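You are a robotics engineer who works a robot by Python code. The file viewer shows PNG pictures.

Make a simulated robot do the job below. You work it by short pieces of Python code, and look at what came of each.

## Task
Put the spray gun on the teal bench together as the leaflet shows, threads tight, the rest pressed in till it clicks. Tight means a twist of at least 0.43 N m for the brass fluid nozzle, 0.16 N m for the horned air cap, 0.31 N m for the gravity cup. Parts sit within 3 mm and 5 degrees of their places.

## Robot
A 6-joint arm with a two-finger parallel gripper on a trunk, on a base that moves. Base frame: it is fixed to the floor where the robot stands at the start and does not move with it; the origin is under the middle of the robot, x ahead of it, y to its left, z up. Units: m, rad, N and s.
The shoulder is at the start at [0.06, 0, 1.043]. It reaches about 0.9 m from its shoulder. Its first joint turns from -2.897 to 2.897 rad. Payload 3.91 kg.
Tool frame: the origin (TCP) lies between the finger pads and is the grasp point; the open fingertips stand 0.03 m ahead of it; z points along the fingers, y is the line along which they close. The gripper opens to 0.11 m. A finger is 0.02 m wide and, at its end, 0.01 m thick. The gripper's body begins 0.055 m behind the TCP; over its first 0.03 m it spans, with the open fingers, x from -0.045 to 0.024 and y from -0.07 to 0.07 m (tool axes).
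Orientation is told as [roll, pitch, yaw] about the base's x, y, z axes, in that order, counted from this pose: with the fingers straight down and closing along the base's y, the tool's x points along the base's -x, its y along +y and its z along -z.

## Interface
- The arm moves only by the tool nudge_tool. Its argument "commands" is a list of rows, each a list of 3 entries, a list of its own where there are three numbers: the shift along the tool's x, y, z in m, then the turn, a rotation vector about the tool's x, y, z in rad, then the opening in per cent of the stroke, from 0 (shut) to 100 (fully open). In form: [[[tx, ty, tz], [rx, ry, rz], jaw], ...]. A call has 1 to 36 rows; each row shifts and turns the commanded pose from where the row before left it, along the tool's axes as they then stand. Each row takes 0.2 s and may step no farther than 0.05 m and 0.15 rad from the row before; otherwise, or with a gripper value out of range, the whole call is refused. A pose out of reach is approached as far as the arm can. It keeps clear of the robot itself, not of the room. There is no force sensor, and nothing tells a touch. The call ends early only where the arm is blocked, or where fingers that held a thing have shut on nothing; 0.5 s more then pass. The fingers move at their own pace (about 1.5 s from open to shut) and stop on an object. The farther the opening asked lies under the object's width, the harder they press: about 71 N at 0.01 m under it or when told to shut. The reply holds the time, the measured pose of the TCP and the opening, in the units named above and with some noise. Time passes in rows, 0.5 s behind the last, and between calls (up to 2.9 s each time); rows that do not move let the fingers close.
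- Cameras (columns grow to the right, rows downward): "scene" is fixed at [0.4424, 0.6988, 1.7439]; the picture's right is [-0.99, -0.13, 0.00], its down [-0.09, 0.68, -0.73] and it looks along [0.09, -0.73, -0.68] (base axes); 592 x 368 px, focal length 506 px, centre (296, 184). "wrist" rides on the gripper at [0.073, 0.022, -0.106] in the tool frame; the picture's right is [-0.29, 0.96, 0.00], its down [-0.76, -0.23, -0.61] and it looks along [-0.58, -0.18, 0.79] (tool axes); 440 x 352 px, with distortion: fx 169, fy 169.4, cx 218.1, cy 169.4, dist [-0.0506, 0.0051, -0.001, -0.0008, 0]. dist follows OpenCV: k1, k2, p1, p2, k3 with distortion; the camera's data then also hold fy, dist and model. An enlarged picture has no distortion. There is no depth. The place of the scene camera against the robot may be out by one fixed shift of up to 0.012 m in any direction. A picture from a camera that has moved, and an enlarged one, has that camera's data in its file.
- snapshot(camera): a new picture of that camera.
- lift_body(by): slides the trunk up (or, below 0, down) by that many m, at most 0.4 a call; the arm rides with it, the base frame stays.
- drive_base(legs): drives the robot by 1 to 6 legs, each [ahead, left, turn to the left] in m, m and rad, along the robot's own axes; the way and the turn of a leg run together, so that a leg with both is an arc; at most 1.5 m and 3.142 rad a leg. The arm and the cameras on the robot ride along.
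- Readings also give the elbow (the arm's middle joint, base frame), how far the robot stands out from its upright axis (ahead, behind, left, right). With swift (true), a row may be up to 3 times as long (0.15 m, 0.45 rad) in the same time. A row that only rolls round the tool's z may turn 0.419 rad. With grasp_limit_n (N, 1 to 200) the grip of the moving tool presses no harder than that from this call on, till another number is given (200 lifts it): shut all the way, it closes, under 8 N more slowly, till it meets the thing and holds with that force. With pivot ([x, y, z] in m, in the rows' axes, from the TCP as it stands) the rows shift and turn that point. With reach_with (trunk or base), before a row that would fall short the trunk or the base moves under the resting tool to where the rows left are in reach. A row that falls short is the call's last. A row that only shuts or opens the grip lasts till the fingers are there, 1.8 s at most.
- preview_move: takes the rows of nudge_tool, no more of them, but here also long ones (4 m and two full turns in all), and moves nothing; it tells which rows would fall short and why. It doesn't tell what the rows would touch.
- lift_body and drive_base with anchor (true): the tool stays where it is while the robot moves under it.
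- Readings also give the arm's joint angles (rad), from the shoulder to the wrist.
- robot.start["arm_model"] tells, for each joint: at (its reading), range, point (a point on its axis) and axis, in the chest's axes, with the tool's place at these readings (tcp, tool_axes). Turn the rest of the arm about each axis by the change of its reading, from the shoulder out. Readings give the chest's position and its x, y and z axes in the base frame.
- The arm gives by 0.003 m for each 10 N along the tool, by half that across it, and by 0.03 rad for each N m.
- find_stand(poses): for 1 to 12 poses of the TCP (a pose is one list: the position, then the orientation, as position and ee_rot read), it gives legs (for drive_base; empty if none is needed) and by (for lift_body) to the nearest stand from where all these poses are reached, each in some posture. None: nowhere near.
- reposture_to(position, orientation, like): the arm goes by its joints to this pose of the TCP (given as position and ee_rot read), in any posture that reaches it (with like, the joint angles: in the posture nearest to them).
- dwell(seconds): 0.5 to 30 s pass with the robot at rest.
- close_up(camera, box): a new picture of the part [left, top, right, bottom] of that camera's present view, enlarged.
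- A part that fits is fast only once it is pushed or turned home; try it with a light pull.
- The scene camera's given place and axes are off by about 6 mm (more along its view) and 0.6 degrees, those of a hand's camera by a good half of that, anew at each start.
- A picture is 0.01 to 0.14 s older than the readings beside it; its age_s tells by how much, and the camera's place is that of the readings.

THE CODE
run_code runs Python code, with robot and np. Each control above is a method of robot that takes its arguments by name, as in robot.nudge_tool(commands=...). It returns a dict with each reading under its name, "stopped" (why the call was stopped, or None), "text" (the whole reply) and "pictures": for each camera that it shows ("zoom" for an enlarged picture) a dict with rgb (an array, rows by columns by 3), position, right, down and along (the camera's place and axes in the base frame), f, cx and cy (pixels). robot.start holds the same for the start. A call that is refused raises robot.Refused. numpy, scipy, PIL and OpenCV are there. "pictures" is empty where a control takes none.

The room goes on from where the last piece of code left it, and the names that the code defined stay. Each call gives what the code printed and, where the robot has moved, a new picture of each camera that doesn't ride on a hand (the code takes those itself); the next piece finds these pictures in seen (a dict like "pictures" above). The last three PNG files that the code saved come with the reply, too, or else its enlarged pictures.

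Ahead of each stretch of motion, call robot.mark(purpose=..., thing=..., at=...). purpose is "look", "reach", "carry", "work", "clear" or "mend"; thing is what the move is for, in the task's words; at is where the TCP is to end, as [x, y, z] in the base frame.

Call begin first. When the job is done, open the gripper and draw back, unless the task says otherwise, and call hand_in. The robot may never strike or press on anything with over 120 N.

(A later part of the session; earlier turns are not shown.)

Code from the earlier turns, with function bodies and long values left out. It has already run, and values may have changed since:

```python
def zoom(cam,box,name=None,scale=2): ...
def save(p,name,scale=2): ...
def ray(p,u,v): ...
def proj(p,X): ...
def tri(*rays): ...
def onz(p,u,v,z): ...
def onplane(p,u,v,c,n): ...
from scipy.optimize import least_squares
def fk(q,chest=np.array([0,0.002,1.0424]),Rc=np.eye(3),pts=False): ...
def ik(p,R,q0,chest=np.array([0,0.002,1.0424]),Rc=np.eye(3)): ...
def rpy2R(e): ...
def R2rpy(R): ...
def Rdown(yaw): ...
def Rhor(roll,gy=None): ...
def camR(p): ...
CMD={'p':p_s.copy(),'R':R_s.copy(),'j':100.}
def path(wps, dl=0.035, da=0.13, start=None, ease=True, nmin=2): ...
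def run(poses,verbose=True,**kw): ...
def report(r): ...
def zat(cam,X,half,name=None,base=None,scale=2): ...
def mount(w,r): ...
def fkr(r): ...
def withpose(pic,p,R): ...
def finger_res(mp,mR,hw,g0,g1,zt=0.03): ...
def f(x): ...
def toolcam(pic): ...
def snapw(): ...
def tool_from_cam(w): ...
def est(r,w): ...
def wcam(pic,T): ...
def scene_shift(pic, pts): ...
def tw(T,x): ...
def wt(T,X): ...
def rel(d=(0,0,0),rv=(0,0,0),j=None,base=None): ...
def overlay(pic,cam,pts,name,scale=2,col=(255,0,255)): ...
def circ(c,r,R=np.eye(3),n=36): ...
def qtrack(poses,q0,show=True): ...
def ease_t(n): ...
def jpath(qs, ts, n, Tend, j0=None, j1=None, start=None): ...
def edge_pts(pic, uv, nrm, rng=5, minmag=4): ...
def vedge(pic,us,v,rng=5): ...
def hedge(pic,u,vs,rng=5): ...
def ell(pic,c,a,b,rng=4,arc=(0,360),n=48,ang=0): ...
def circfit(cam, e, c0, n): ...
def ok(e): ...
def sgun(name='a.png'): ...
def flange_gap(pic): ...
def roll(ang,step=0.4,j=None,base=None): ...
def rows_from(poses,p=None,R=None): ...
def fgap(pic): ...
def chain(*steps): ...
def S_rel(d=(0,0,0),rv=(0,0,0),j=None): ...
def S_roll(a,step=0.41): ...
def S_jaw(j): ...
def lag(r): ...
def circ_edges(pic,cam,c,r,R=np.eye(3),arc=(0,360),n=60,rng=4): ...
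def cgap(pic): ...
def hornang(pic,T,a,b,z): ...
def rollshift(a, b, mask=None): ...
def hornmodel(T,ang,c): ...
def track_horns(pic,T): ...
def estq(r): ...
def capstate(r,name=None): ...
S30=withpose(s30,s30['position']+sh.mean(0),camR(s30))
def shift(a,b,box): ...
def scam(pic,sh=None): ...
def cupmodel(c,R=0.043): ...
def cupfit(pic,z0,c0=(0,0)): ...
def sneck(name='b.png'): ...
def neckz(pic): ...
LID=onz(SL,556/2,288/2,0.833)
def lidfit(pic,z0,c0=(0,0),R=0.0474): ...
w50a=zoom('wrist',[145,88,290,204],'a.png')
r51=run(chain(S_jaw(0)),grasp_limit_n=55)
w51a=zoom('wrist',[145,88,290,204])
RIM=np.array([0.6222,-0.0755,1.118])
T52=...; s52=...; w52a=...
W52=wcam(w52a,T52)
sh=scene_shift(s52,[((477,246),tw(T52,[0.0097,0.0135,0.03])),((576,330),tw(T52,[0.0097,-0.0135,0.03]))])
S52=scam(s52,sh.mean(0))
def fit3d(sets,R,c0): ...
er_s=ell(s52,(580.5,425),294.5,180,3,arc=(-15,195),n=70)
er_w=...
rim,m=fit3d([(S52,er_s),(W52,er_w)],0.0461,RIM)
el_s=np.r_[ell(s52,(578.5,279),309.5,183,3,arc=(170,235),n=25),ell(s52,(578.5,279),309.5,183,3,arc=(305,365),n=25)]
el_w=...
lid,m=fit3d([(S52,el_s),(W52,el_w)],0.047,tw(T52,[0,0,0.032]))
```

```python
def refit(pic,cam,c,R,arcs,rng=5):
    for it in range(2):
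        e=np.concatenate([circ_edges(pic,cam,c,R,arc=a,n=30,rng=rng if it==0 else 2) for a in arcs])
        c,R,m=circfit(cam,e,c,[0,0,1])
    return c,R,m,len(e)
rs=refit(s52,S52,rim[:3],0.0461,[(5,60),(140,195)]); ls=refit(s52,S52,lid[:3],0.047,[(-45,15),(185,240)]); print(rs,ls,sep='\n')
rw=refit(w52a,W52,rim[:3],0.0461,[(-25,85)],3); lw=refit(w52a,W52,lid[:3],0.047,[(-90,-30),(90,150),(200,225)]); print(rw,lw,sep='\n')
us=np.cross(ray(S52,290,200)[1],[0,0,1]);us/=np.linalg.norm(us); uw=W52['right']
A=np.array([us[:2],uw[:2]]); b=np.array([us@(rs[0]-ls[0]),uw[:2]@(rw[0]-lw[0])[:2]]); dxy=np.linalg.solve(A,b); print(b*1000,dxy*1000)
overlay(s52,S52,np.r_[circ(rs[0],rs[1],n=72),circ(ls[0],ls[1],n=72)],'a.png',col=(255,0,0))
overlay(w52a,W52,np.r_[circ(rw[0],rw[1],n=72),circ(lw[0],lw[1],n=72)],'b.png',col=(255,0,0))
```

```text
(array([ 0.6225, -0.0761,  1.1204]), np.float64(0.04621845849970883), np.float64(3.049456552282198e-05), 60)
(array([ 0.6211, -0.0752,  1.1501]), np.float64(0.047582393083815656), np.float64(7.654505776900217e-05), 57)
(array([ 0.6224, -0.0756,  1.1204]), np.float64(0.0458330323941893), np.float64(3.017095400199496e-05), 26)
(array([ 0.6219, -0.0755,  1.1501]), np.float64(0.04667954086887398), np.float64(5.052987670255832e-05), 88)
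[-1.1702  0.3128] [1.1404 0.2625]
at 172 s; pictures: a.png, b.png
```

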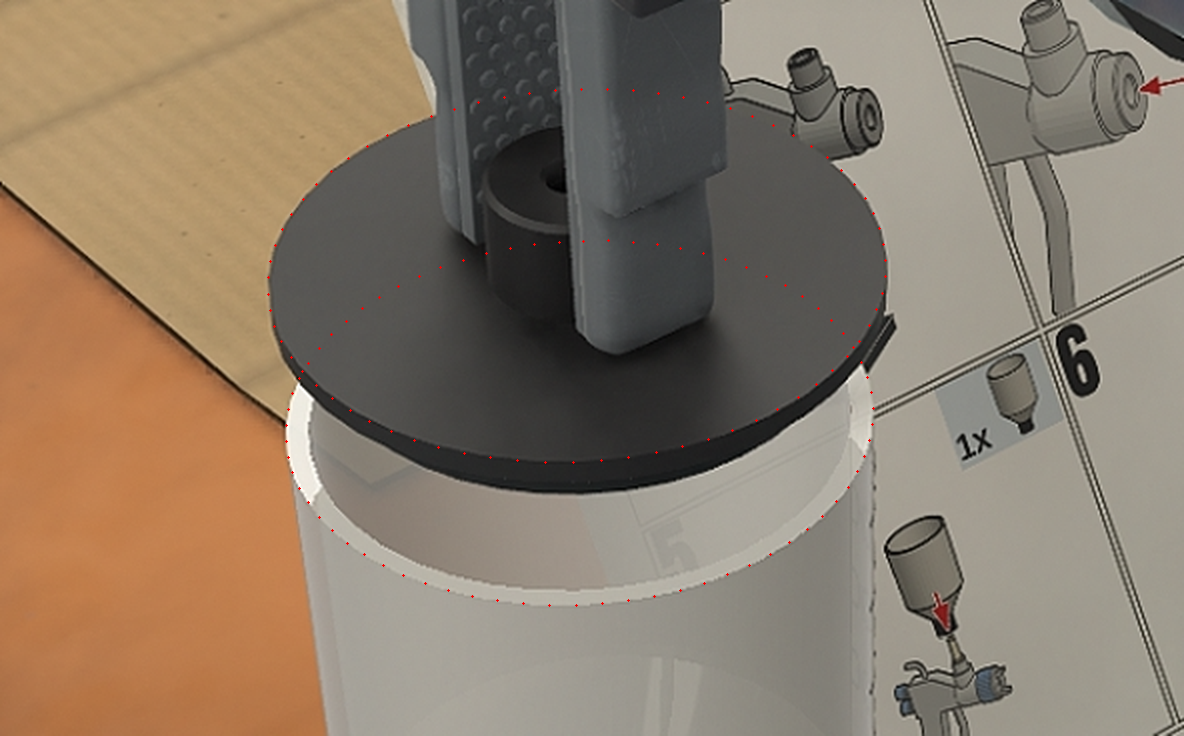

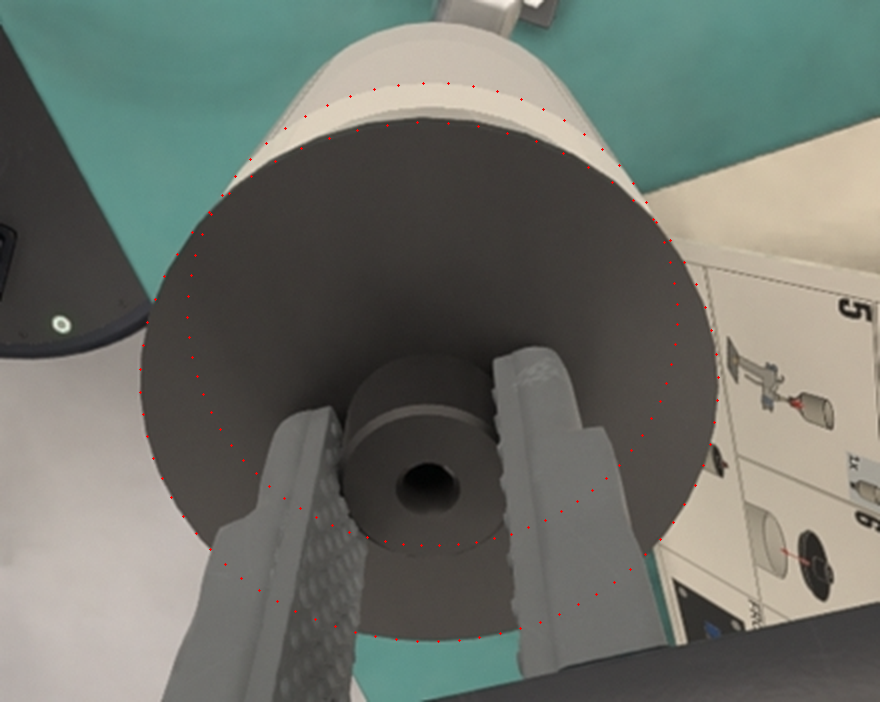

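```python
robot.mark(purpose='work',thing='cup lid',at=(RIM+[0,0,0.035]).tolist())
p0=CMD['p']+[0.001,0,0]; R=CMD['R']
r53=run([(p0+[0,0,-z],R,0) for z in (0.004,0.010,0.015,0.018,0.021,0.024,0.027,0.0295)])
T53=est(r53,snapw()); print('descent',(T52[0]-T53[0])*1000,R2rpy(T53[1]))
def slid(name=None): return zat('scene',RIM+[0,0,0.012],29,name)
s53=slid('a.png'); w53a=zoom('wrist',[140,70,295,194],'b.png')
```

```text
t 173.7 pos [ 0.6233 -0.0764  1.1561] gap 0.0258 err(tool) mm [-0.2131  1.0537 -5.6013] rot [-0.006 -0.001 -0.002] q [0.934, 0.463, 0.0, 1.08, 0.0, 1.592, 1.415]
   read [ 0.6 -0.9  5.6] [-0.006 -0.001 -0.002]
   fk [ 0.4284 -0.2982  5.9538] [-0.0069 -0.0014 -0.0011]
   cam [-1.3527 -0.2684  5.4103] [-0.0094 -0.0009 -0.0031]
descent [-1.5442  0.0597 24.3973] [ 0.0064 -0.0001 -2.3479]
at 174 s; pictures: scene, a.png, b.png
```

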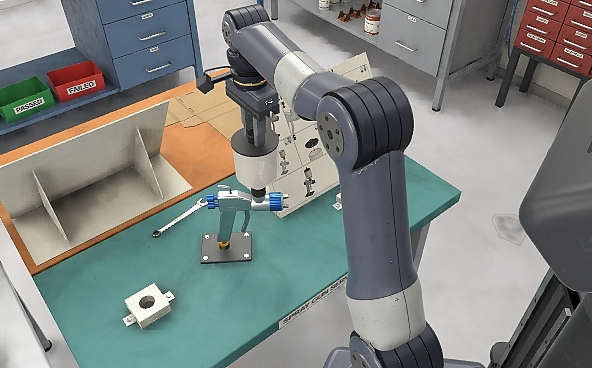

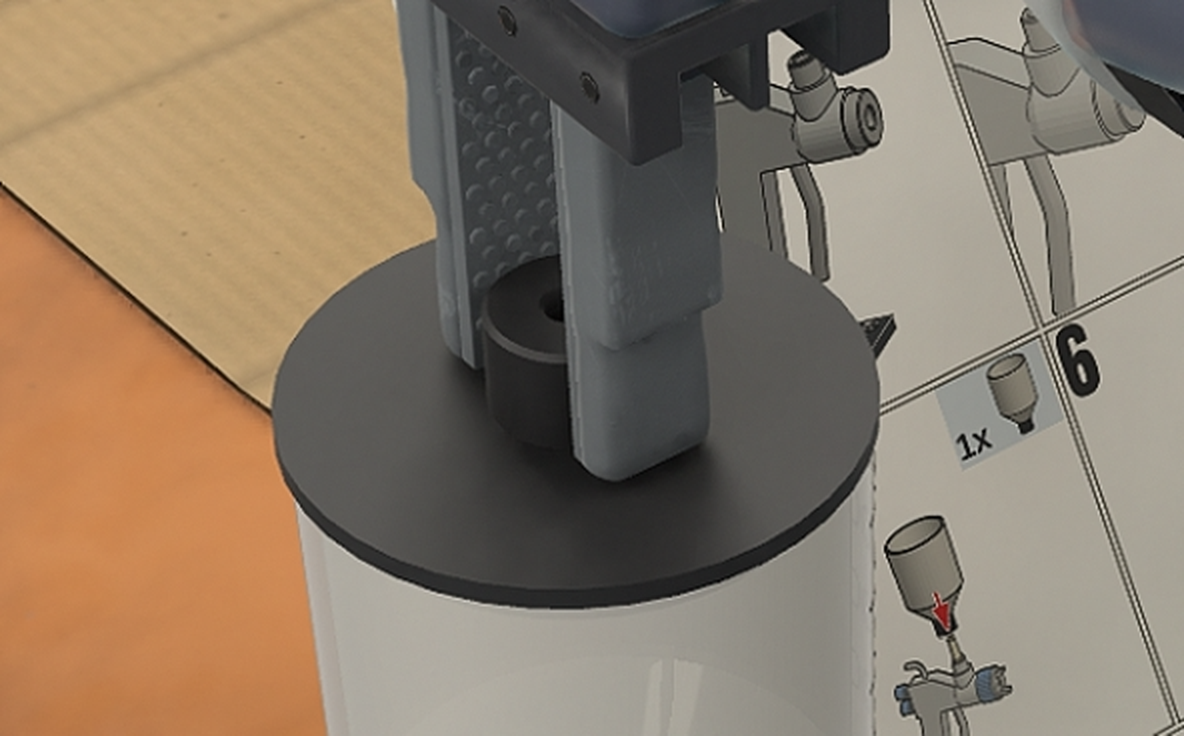

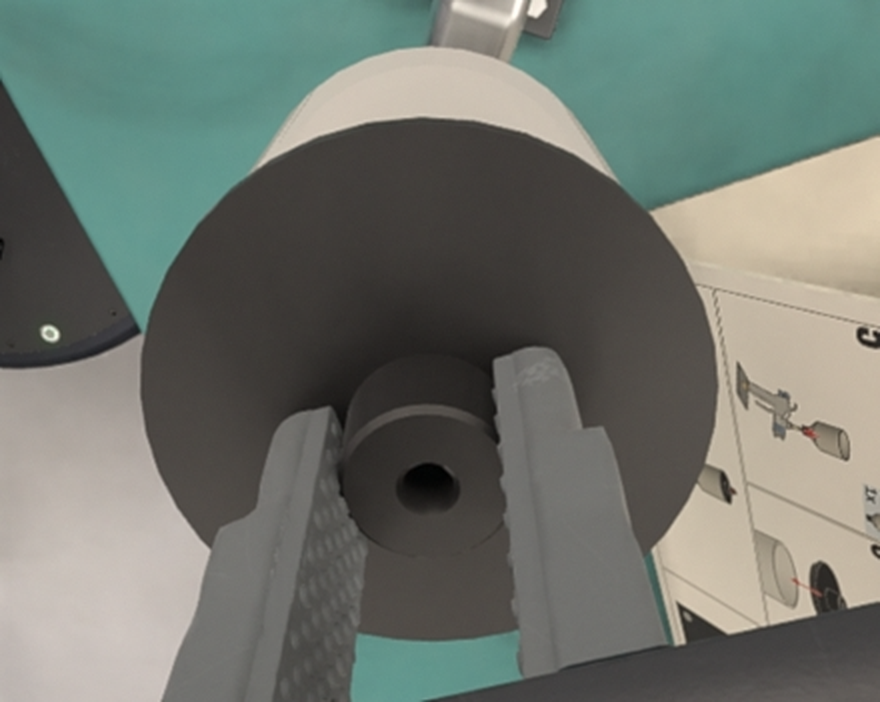

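```python
se53=zat('scene',RIM+[-0.005,0.03,0],14)
p0=CMD['p'].copy()
r54=run([(p0+[0,0,-z],R,0) for z in (0.002,0.0045,0.0065)]); T54=est(r54,snapw()); print('descent',(T52[0]-T54[0])*1000,R2rpy(T54[1]))
s54=slid('a.png'); se54=zat('scene',RIM+[-0.005,0.03,0],14,'c.png')
for bx in[(500,570,640,630),(260,380,320,520),(830,380,900,520)]: print(shift(s53,s54,bx))
err=(T54[0]-CMD['p'])[2]-0.0005; p1=CMD['p'].copy(); print(err)
r55=run([(p1+[0,0,z],R,0) for z in (err*0.5,err,err+0.0016)]); T55=est(r55,snapw())
s55=slid('b.png')
for bx in[(500,570,640,630),(260,380,320,520),(830,380,900,520)]: print(shift(s54,s55,bx))
```

```text
t 174.5 pos [ 0.623  -0.0743  1.155 ] gap 0.0258 err(tool) mm [  1.0756  -0.6408 -10.9983] rot [-0.007 -0.003 -0.   ] q [0.934, 0.464, 0.0, 1.08, -0.002, 1.592, 1.417]
   read [ 0.3  1.2 11. ] [-0.007 -0.003 -0.   ]
   fk [-0.6563  0.2014 11.4629] [-0.006  -0.0033  0.001 ]
   cam [-1.3751 -0.538  12.3666] [-0.0071 -0.0037 -0.002 ]
descent [-1.0752 -0.717  24.9421] [ 0.0057 -0.0023 -2.3497]
(0.0, 1.5, 0.997)
(2.5, 2.5, 0.991)
(3.0, -1.0, 0.972)
0.011109841721293978
t 175.3 pos [ 0.6231 -0.0744  1.1551] gap 0.0258 err(tool) mm [ 1.0621 -0.4868  1.6114] rot [-0.005 -0.002 -0.   ] q [0.934, 0.463, 0.0, 1.079, -0.002, 1.595, 1.415]
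   read [ 0.4     1.1    -1.6098] [-0.005 -0.002 -0.   ]
   fk [-0.0873 -1.1745 -0.8106] [-0.0041 -0.0031 -0.001 ]
   cam [-1.2812 -0.673  -0.334 ] [-0.0052 -0.0033 -0.002 ]
(-1.0, -1.0, 0.997)
(0.0, 0.0, 0.997)
(-0.5, 0.0, 0.993)
at 175 s; pictures: scene, a.png, c.png, b.png
```

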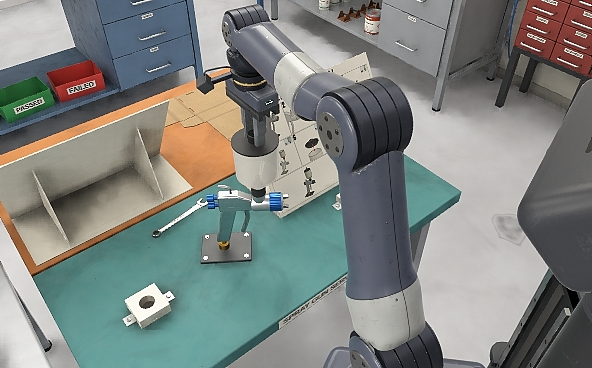

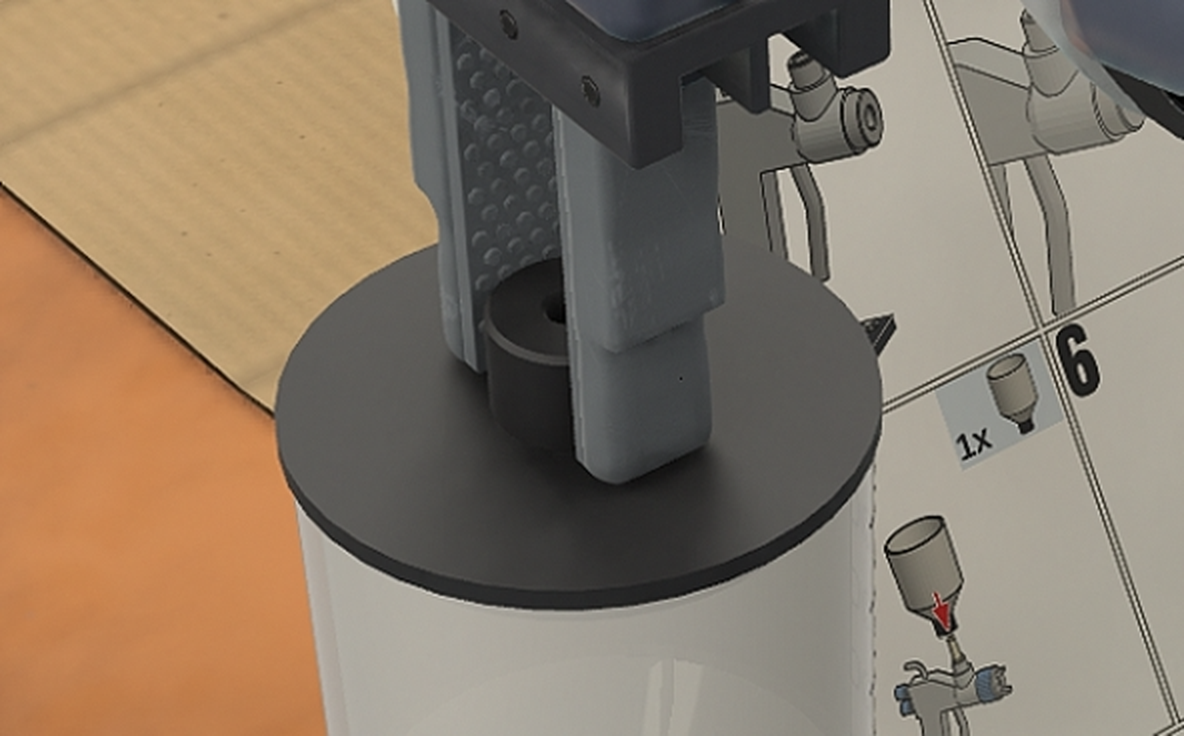

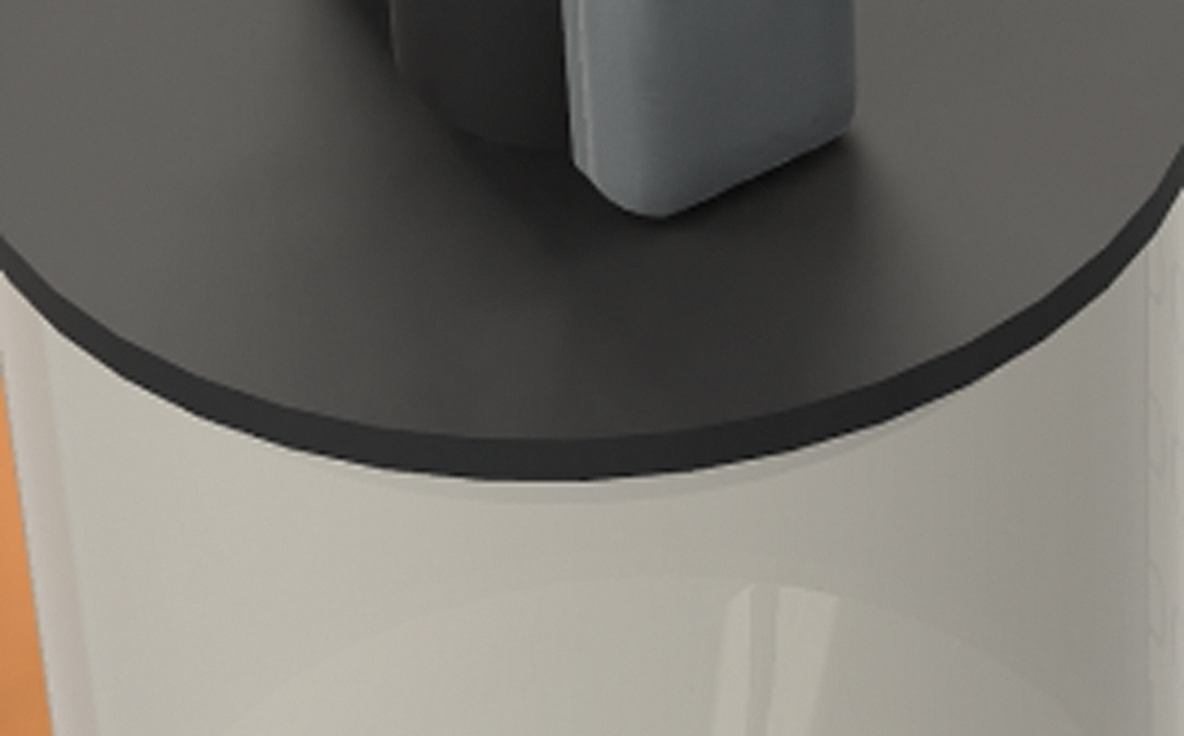

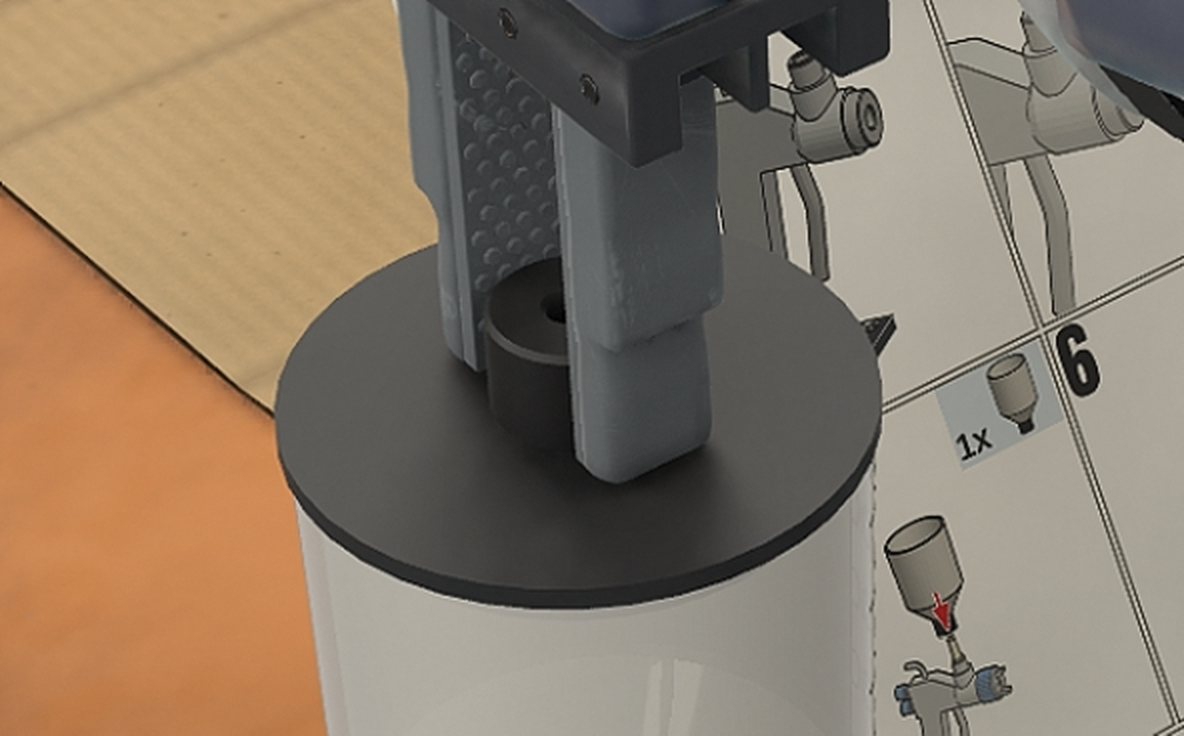

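```python
robot.mark(purpose='clear',thing='cup lid',at=(RIM+[0,0,0.07]).tolist())
r56=run(chain(S_jaw(34)))
w56=snapw(); T56=est(r56,w56); w56a=zoom('wrist',[178,122,253,182],'c.png')
CMD56=dict(CMD)
PLUG=np.array([0.3495,-0.3415,0.8325])
robot.mark(purpose='reach',thing='red vent plug',at=[PLUG[0],PLUG[1],0.851])
p0=CMD['p'].copy(); R=Rdown(-2.32)
pl=path([(p0+[0,0,0.028],CMD['R'],34),(p0+[-0.05,-0.048,0.028],R,32),(p0+[-0.13,-0.125,-0.035],R,29),(PLUG+[0.02,0.02,0.11],R,26),(PLUG+[0,0,0.042],R,26)],dl=0.037)
print(np.array([x[0] for x in pl])); print(robot.preview_move(commands=rows_from(pl))['text'])
r57=run(pl)
w57=snapw(); T57=est(r57,w57)
w57a=zoom('wrist',[175,95,255,159],'a.png')
s57=slid('b.png')
```

```text
t 176.2 pos [ 0.622  -0.0758  1.1571] gap 0.037 err(tool) mm [-0.705  -0.2876 -0.3906] rot [-0.002 -0.002 -0.001] q [0.934, 0.463, 0.0, 1.079, 0.0, 1.6, 1.415]
   read [-0.7    -0.3     0.3902] [-0.002 -0.002 -0.001]
   fk [-0.2293  0.0388 -0.4735] [ 0.0005 -0.0004 -0.0012]
   cam [-0.0116  1.2426 -0.7352] [-0.0001  0.001  -0.0004]
[[ 0.6227 -0.0755  1.1757]
 [ 0.6182 -0.0798  1.1847]
 [ 0.5875 -0.1092  1.1847]
 [ 0.5604 -0.1353  1.1825]
 [ 0.5368 -0.158   1.1677]
 [ 0.5143 -0.1796  1.1453]
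 [ 0.4932 -0.2     1.1222]
 [ 0.4729 -0.2198  1.1006]
 [ 0.4526 -0.2396  1.0772]
 [ 0.433  -0.2589  1.0522]
 [ 0.4142 -0.2773  1.0258]
 [ 0.397  -0.2943  0.9982]
 [ 0.3816 -0.3095  0.9695]
 [ 0.3685 -0.3225  0.9398]
 [ 0.3578 -0.3332  0.9075]
 [ 0.352  -0.339   0.885 ]
 [ 0.3495 -0.3415  0.8745]]
every row is in reach
t 180.8 pos [ 0.3506 -0.3395  0.8744] gap 0.0282 err(tool) mm [ 2.2136 -0.5567  0.1   ] rot [-0.002 -0.003  0.001] q [1.557, 1.204, 0.0, 0.646, 0.0, 1.288, 0.766]
   read [ 1.1  2.  -0.1] [-0.002 -0.003  0.001]
   fk [ 1.4215  0.8169 -0.6777] [-0.0012 -0.0011  0.0029]
   cam [-0.2721  1.9426  0.1352] [-0.0017 -0.001   0.0014]
at 181 s; pictures: scene, c.png, a.png, b.png
```

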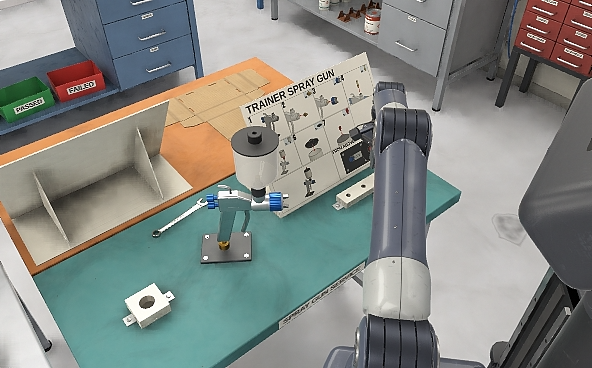

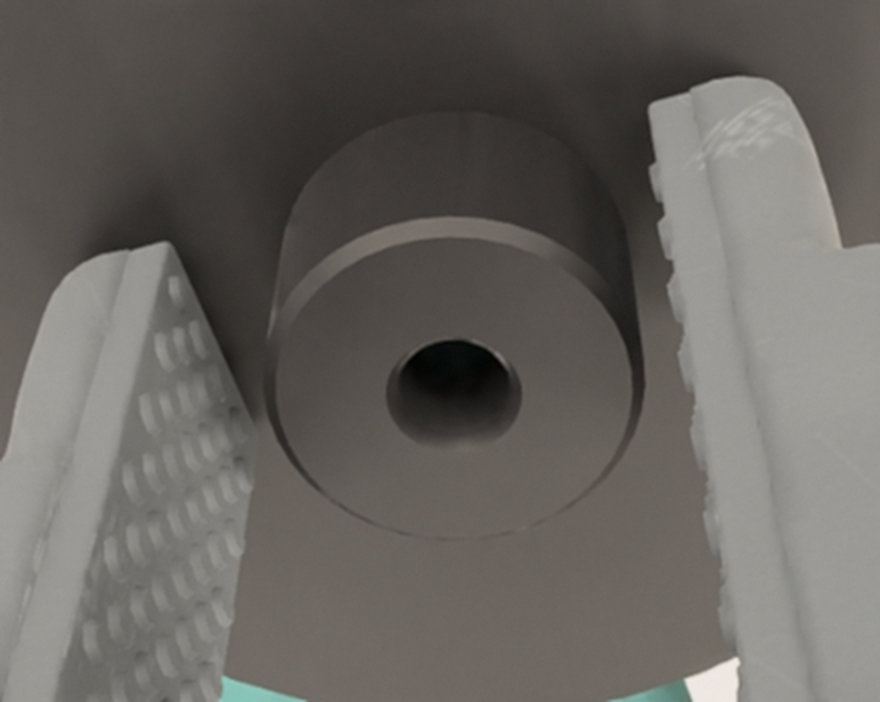

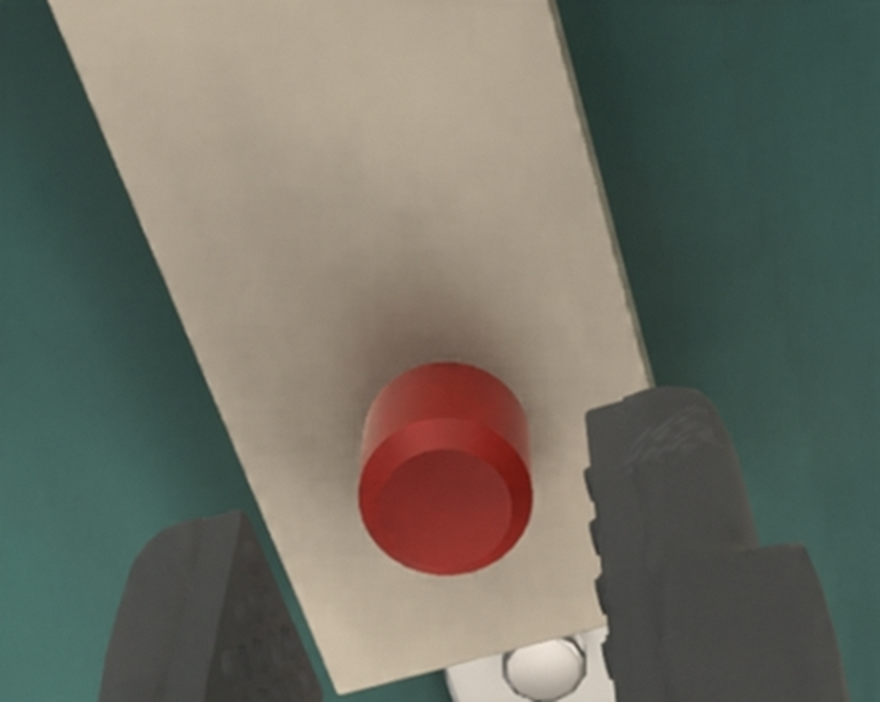

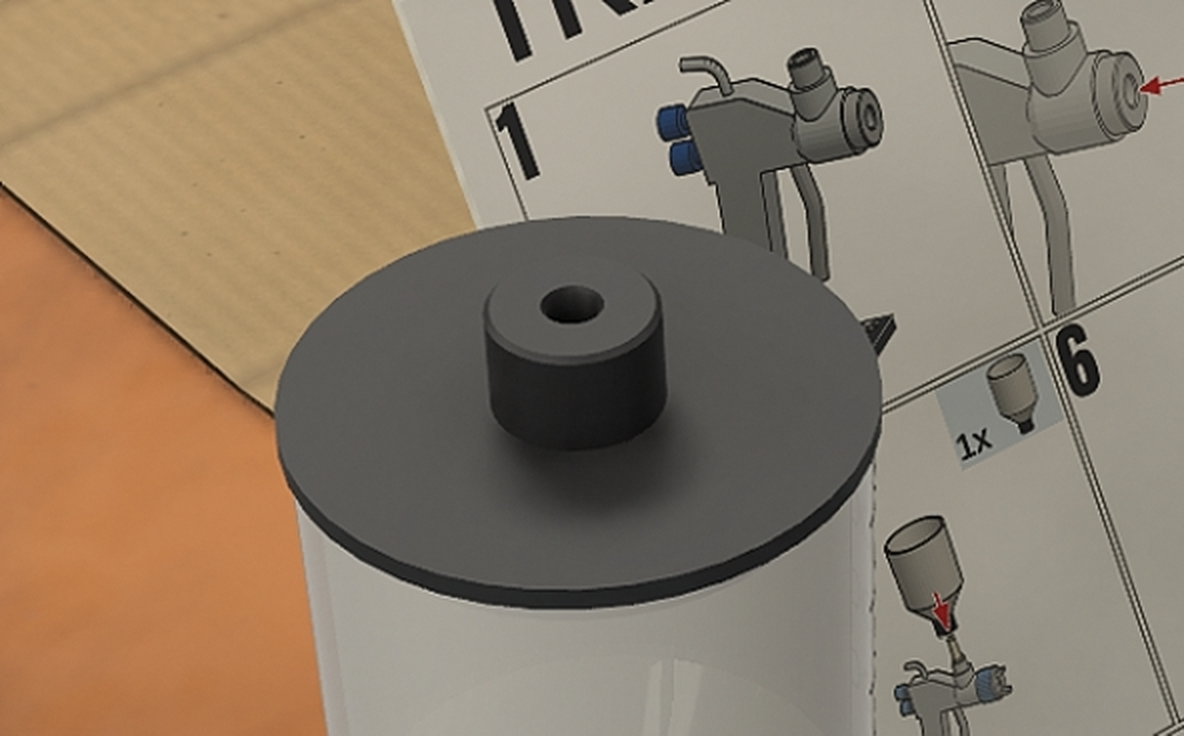

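```python
tc=toolcam(w57a); W57=wcam(w57a,T57)
Xp,er=tri(ray(S30,837/2,289/2),ray(W57,444/2,511/2)); print(Xp,er,wt(T57,Xp)*1000)
Xc,er=tri(ray(S30,1039/2,358/2),ray(W57,339/2,694/2)); print('rack corner',Xc,er,wt(T57,Xc)*1000)
zr=T57[0][2]-0.8185
e=ell(w57a,(446,441),83,79,3,arc=(200,340)); cb_=circfit(tc,e,[0,0,zr],[0,0,1]); print(zr,cb_)
c=(wt(T57,Xp)+cb_[0])/2; print(c)
if np.linalg.norm(c[:2])<0.004 and np.linalg.norm((wt(T57,Xp)-cb_[0])[:2])<0.002:
    r58=run(path([rel([c[0],c[1],zr-0.0325],j=21)],dl=0.009))
    T58=est(r58,snapw())
    w58a=zoom('wrist',[180,120,250,176])
    overlay(w58a,toolcam(w58a),np.r_[circ([0,0,0.0325],0.008),circ([0,0,0.0185],0.006)],'a.png',col=(0,255,255))
```

```text
[ 0.3493 -0.34    0.8334] [np.float64(3.849417625304454e-05), np.float64(3.849417625285576e-05)] [-0.6555 -0.6989 40.8412]
rack corner [ 0.3182 -0.3448  0.819 ] [np.float64(0.00011336950834160731), np.float64(0.00011336950834162601)] [-25.3371 -20.2187  55.3318]
0.055785830395432945 (array([-0.0012, -0.0008,  0.0558]), np.float64(0.007948145339239284), np.float64(1.831856490819208e-05))
[-0.0009 -0.0007  0.0483]
t 182.1 pos [ 0.3498 -0.3406  0.851 ] gap 0.0232 err(tool) mm [1.7746 0.3468 0.2142] rot [-0.002 -0.001  0.001] q [1.559, 1.241, 0.0, 0.641, 0.0, 1.257, 0.763]
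   read [ 1.4626  1.0632 -0.2142] [-0.002 -0.001  0.001]
   fk [ 1.3335 -0.4608  0.2611] [-0.0005 -0.0003  0.0019]
   cam [-0.9117  0.1554 -0.1733] [-0.0043 -0.0005 -0.0001]
at 182 s; pictures: scene, a.png
```

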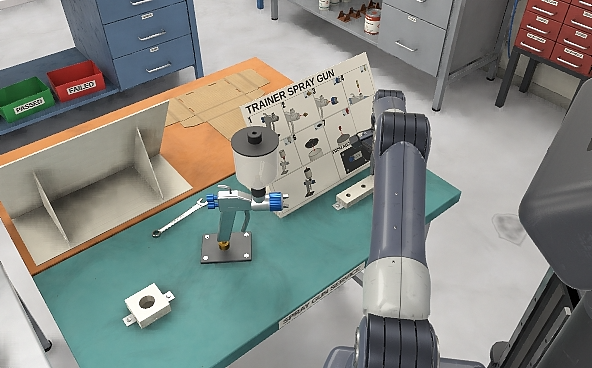

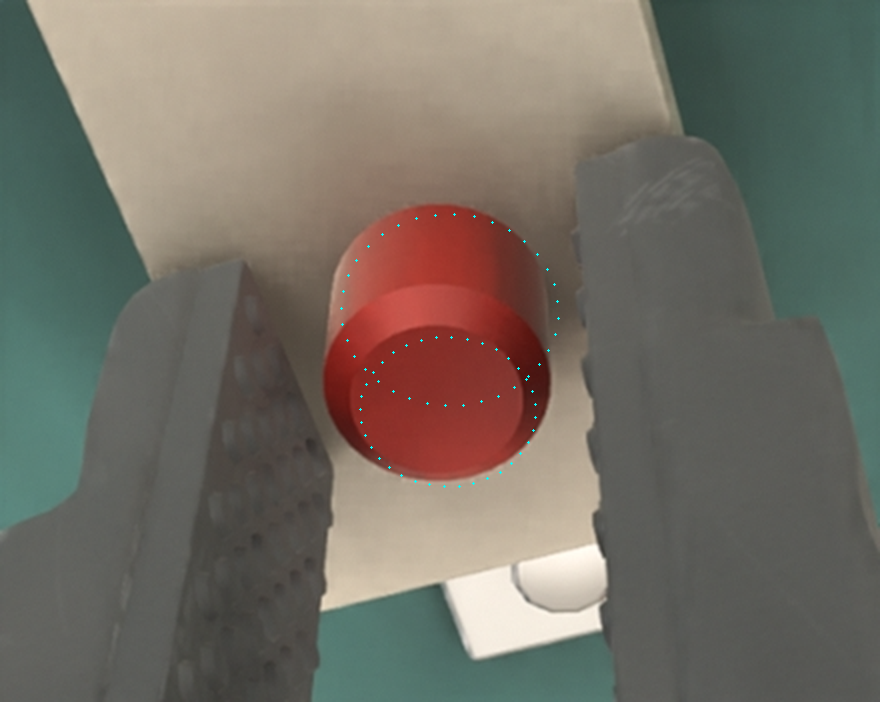

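```python
r59=run(chain(S_jaw(0)),grasp_limit_n=55)
w59a=zoom('wrist',[180,120,250,176],'c.png')
VENT=np.array([0.6222,-0.0755,1.1415])
if 0.012<r59['finger_gap']<0.018:
    robot.mark(purpose='carry',thing='red vent plug',at=(VENT+[0,0,0.033]).tolist())
    p0=CMD['p'].copy(); R=CMD['R']
    pl=path([(p0+[0,0,0.026],R,0),(p0+[0.025,0.025,0.11],R,0),(VENT+[-0.15,-0.146,-0.01],R,0),(VENT+[-0.06,-0.058,0.06],R,0),(VENT+[0,0,0.06],R,0)],dl=0.037)
    print(np.array([x[0] for x in pl])); print(robot.preview_move(commands=rows_from(pl))['text'])
    r60=run(pl)
    w60=snapw(); T60=est(r60,w60)
    w60a=zoom('wrist',[180,105,250,161],'a.png')
    s60=zat('scene',VENT+[0,0,0.016],17,'b.png')
```

```text
t 183.0 pos [ 0.3498 -0.3404  0.8513] gap 0.0143 err(tool) mm [ 1.9211  0.2106 -0.0858] rot [-0.     0.001  0.002] q [1.559, 1.243, 0.0, 0.637, 0.002, 1.26, 0.763]
[[ 0.3483 -0.3417  0.8653]
 [ 0.3496 -0.3404  0.8925]
 [ 0.3588 -0.3311  0.9253]
 [ 0.3715 -0.3185  0.9565]
 [ 0.3837 -0.3066  0.9864]
 [ 0.3974 -0.2933  1.0162]
 [ 0.4126 -0.2787  1.0453]
 [ 0.429  -0.2631  1.0731]
 [ 0.4463 -0.2465  1.099 ]
 [ 0.4643 -0.2291  1.1224]
 [ 0.4832 -0.2108  1.1439]
 [ 0.5039 -0.1906  1.1666]
 [ 0.526  -0.1688  1.1867]
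 [ 0.5491 -0.1462  1.1994]
 [ 0.5727 -0.1233  1.2015]
 [ 0.5976 -0.0992  1.2015]
 [ 0.6143 -0.0831  1.2015]
 [ 0.6222 -0.0755  1.2015]]
every row is in reach
t 187.6 pos [ 0.6227 -0.0747  1.2019] gap 0.0142 err(tool) mm [ 0.9263 -0.1787 -0.4   ] rot [ 0.    -0.001  0.004] q [0.934, 0.464, 0.0, 0.942, 0.0, 1.733, 1.389]
   read [0.5 0.8 0.4] [ 0.    -0.001  0.004]
   fk [0.6461 0.0986 1.0432] [-0.0015  0.0001  0.0028]
   cam [-1.038   0.7589  0.0461] [-0.0024  0.0014  0.0012]
at 188 s; pictures: scene, c.png, a.png, b.png
```

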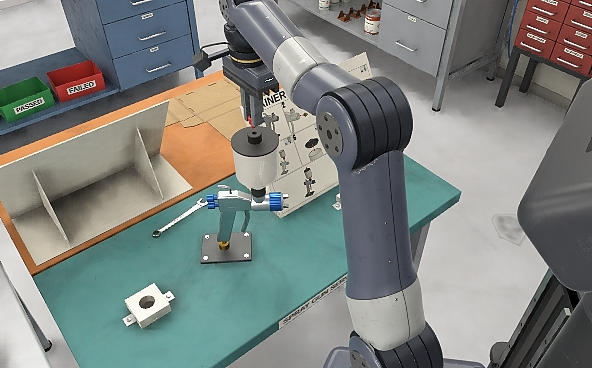

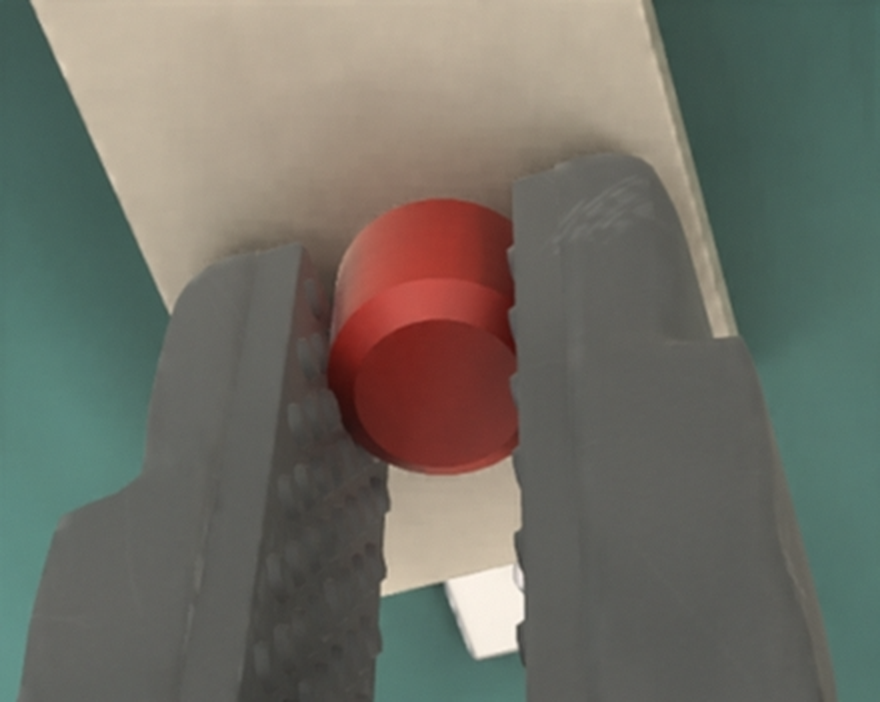

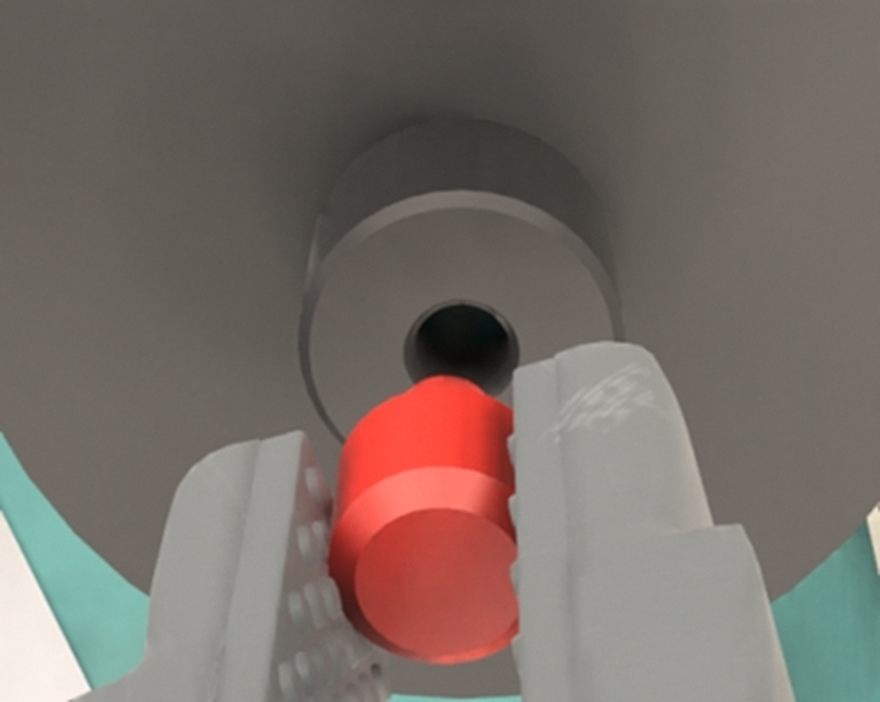

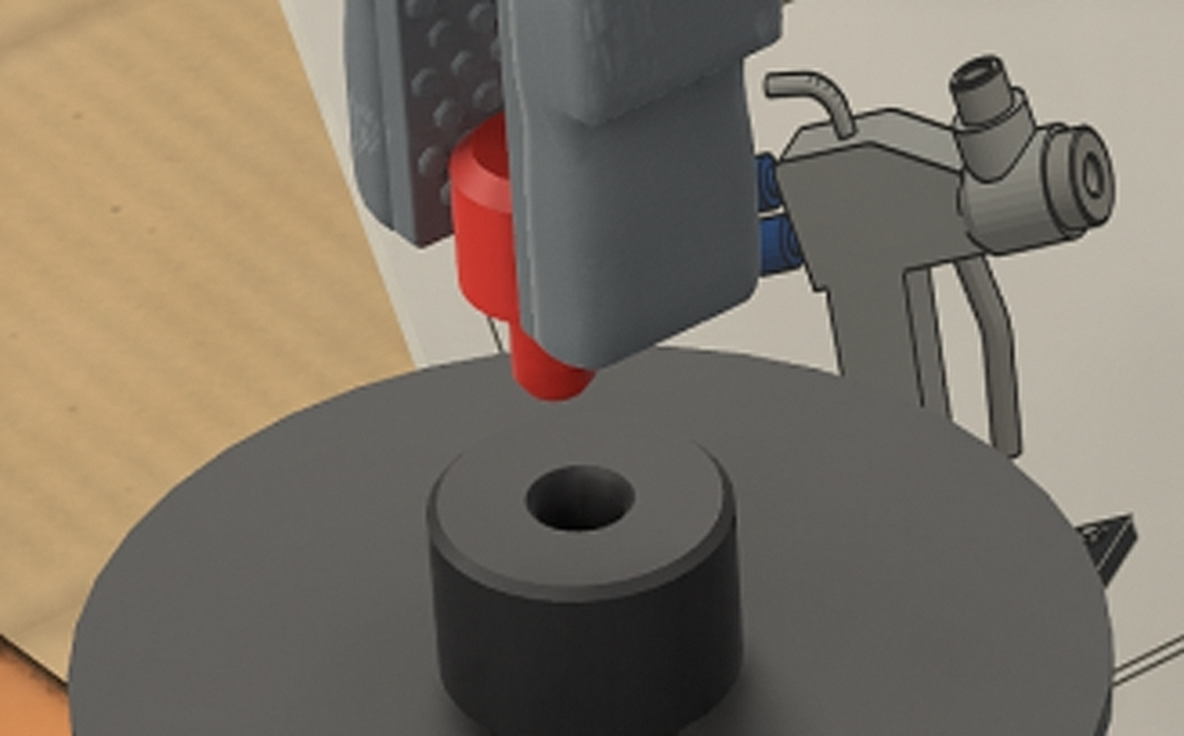

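```python
sh=scene_shift(s60,[((421,248),tw(T60,[0.0097,0.0076,0.03])),((521,330),tw(T60,[0.0097,-0.0076,0.03]))]); print(sh*1000)
S60=scam(s60,sh.mean(0)); W60=wcam(w60a,T60)
Xv,er=tri(ray(S60,580.5/2,497/2),ray(W60,461.5/2,353/2)); print('vent',Xv,er,wt(T60,Xv)*1000)
Xs,er=tri(ray(S60,554/2,374/2),ray(W60,446/2,420/2)); print('stem',Xs,er,wt(T60,Xs)*1000)
print('top',[onz(toolcam(w60a),441.5/2,581/2,z)*1000 for z in(0.018,0.019)])
d=Xv-Xs; print(d*1000)
if np.linalg.norm(d[:2])<0.003:
    robot.mark(purpose='work',thing='red vent plug',at=(VENT+[0,0,0.033]).tolist())
    p0=CMD['p']+[d[0],d[1],0]; R=CMD['R']
    r61=run([(p0+[0,0,-z],R,0) for z in (0.003,0.008,0.0115,0.014,0.0165,0.019)])
    T61=estq(r61); dz=(T60[0]-T61[0])[2]; print(dz)
    if dz>0.0172:
        r61=run([(p0+[0,0,-z],R,0) for z in (0.022,0.025,0.028,0.0305)])
    T61=est(r61,snapw()); print('descent',(T60[0]-T61[0])*1000)
    w61a=zoom('wrist',[180,105,250,161],'a.png')
    s61=zat('scene',VENT+[0,0,0.016],17,'b.png')
```

```text
[[-1.9581 -1.0121  0.6991]
 [-2.029  -1.1605  0.8923]]
vent [ 0.6223 -0.0759  1.1437] [np.float64(9.397756012960706e-05), np.float64(9.397756012976596e-05)] [-0.6623  0.5777 58.3437]
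stem [ 0.6233 -0.074   1.1589] [np.float64(0.00013234342349596718), np.float64(0.00013234342349582837)] [ 1.4066  0.0189 43.1174]
top [array([ 1.9678,  0.1682, 18.    ]), array([ 1.3914, -0.0276, 19.    ])]
[ -0.9889  -1.9045 -15.2259]
t 189.1 pos [ 0.621  -0.0766  1.1811] gap 0.0142 err(tool) mm [ 0.4453 -0.7025  1.4   ] rot [ 0.    -0.001  0.002] q [0.939, 0.464, 0.0, 0.998, 0.0, 1.679, 1.382]
0.019833941461829152
t 190.1 pos [ 0.621  -0.0772  1.1755] gap 0.0142 err(tool) mm [ 0.006  -0.2939 -4.5   ] rot [-0.007  0.002  0.003] q [0.939, 0.463, 0.0, 1.023, 0.003, 1.651, 1.382]
   read [-0.2111  0.2045  4.5   ] [-0.007  0.002  0.003]
   fk [0.7106 0.6294 5.2417] [-0.0044  0.0023  0.0006]
   cam [-0.941   1.1649  4.0904] [-0.0047  0.0028  0.0005]
descent [ 1.1721  1.7908 26.3857]
at 190 s; pictures: scene, a.png, b.png
```

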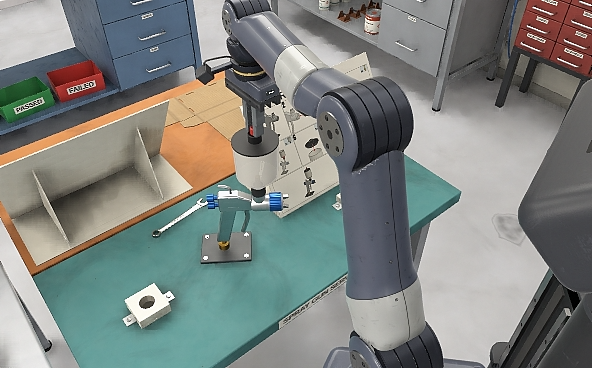

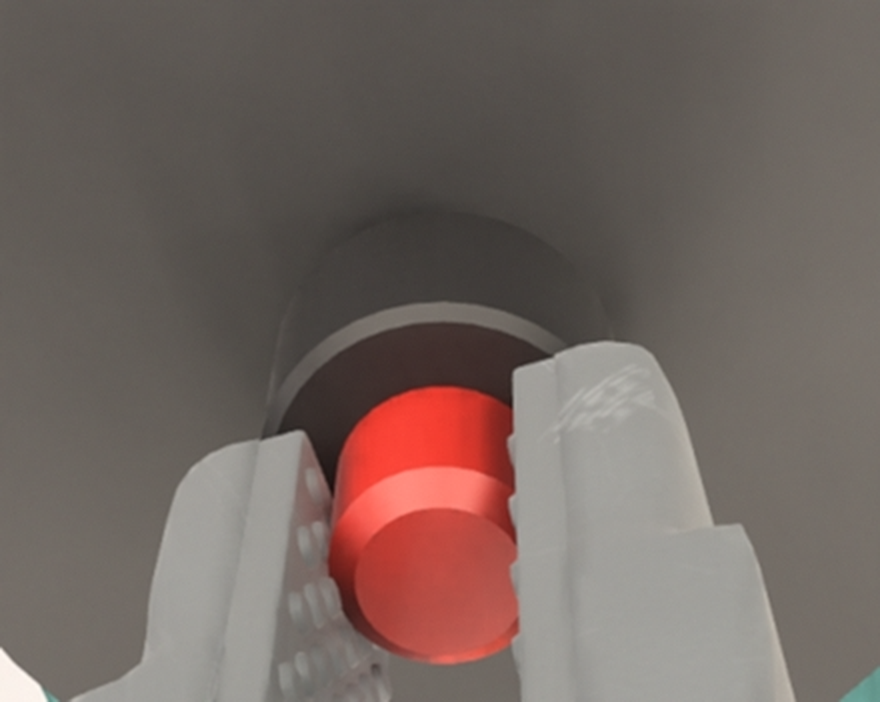

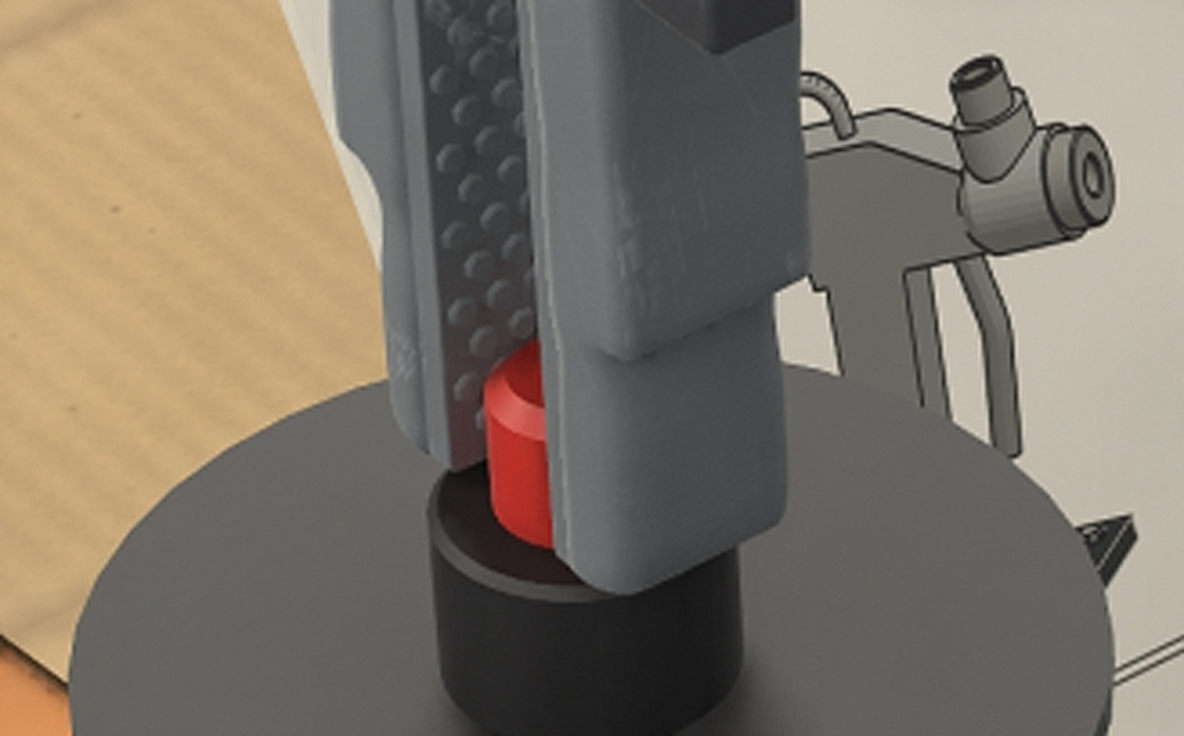

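```python
p0=CMD['p'].copy()
r62=run([(p0+[0,0,-z],R,0) for z in (0.002,0.0035)]); T62=est(r62,snapw())
s62=zat('scene',VENT+[0,0,0.016],17,'a.png'); print(shift(s61,s62,(470,340,545,470)),shift(s61,s62,(60,560,160,700)))
err=(T62[0]-CMD['p'])[2]-0.0002; p1=CMD['p'].copy(); print(err)
r63=run([(p1+[0,0,z],R,0) for z in (err*0.5,err,err+0.0012)]); T63=est(r63,snapw())
s63=zat('scene',VENT+[0,0,0.016],17,'b.png'); print(shift(s62,s63,(470,340,545,470)),shift(s61,s63,(60,560,160,700)))
```

```text
t 190.7 pos [ 0.6209 -0.077   1.1755] gap 0.0142 err(tool) mm [ 0.0843 -0.5033 -8.    ] rot [-0.009  0.    -0.   ] q [0.939, 0.461, 0.0, 1.026, 0.003, 1.646, 1.382]
   read [-0.3111  0.4045  8.    ] [-0.009  0.    -0.   ]
   fk [1.6287 1.2091 8.0252] [-0.0086  0.0016  0.0007]
   cam [-0.1385  1.0731  8.5088] [-0.0086  0.0014  0.0004]
(0.5, 0.5, 0.996) (0.0, 0.0, 0.999)
0.007977996544893817
t 191.5 pos [ 0.6211 -0.0773  1.1756] gap 0.0142 err(tool) mm [ 0.0009 -0.1526  1.078 ] rot [-0.     0.002  0.003] q [0.939, 0.464, 0.0, 1.019, 0.002, 1.658, 1.382]
   read [-0.1111  0.1045 -1.078 ] [-0.     0.002  0.003]
   fk [ 1.6035  1.0403 -1.1177] [0.0002 0.0022 0.0007]
   cam [-0.4638  1.1473 -1.962 ] [0.0002 0.0039 0.0012]
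(-0.5, -1.0, 0.992) (0.0, 0.0, 0.999)
at 192 s; pictures: scene, a.png, b.png
```

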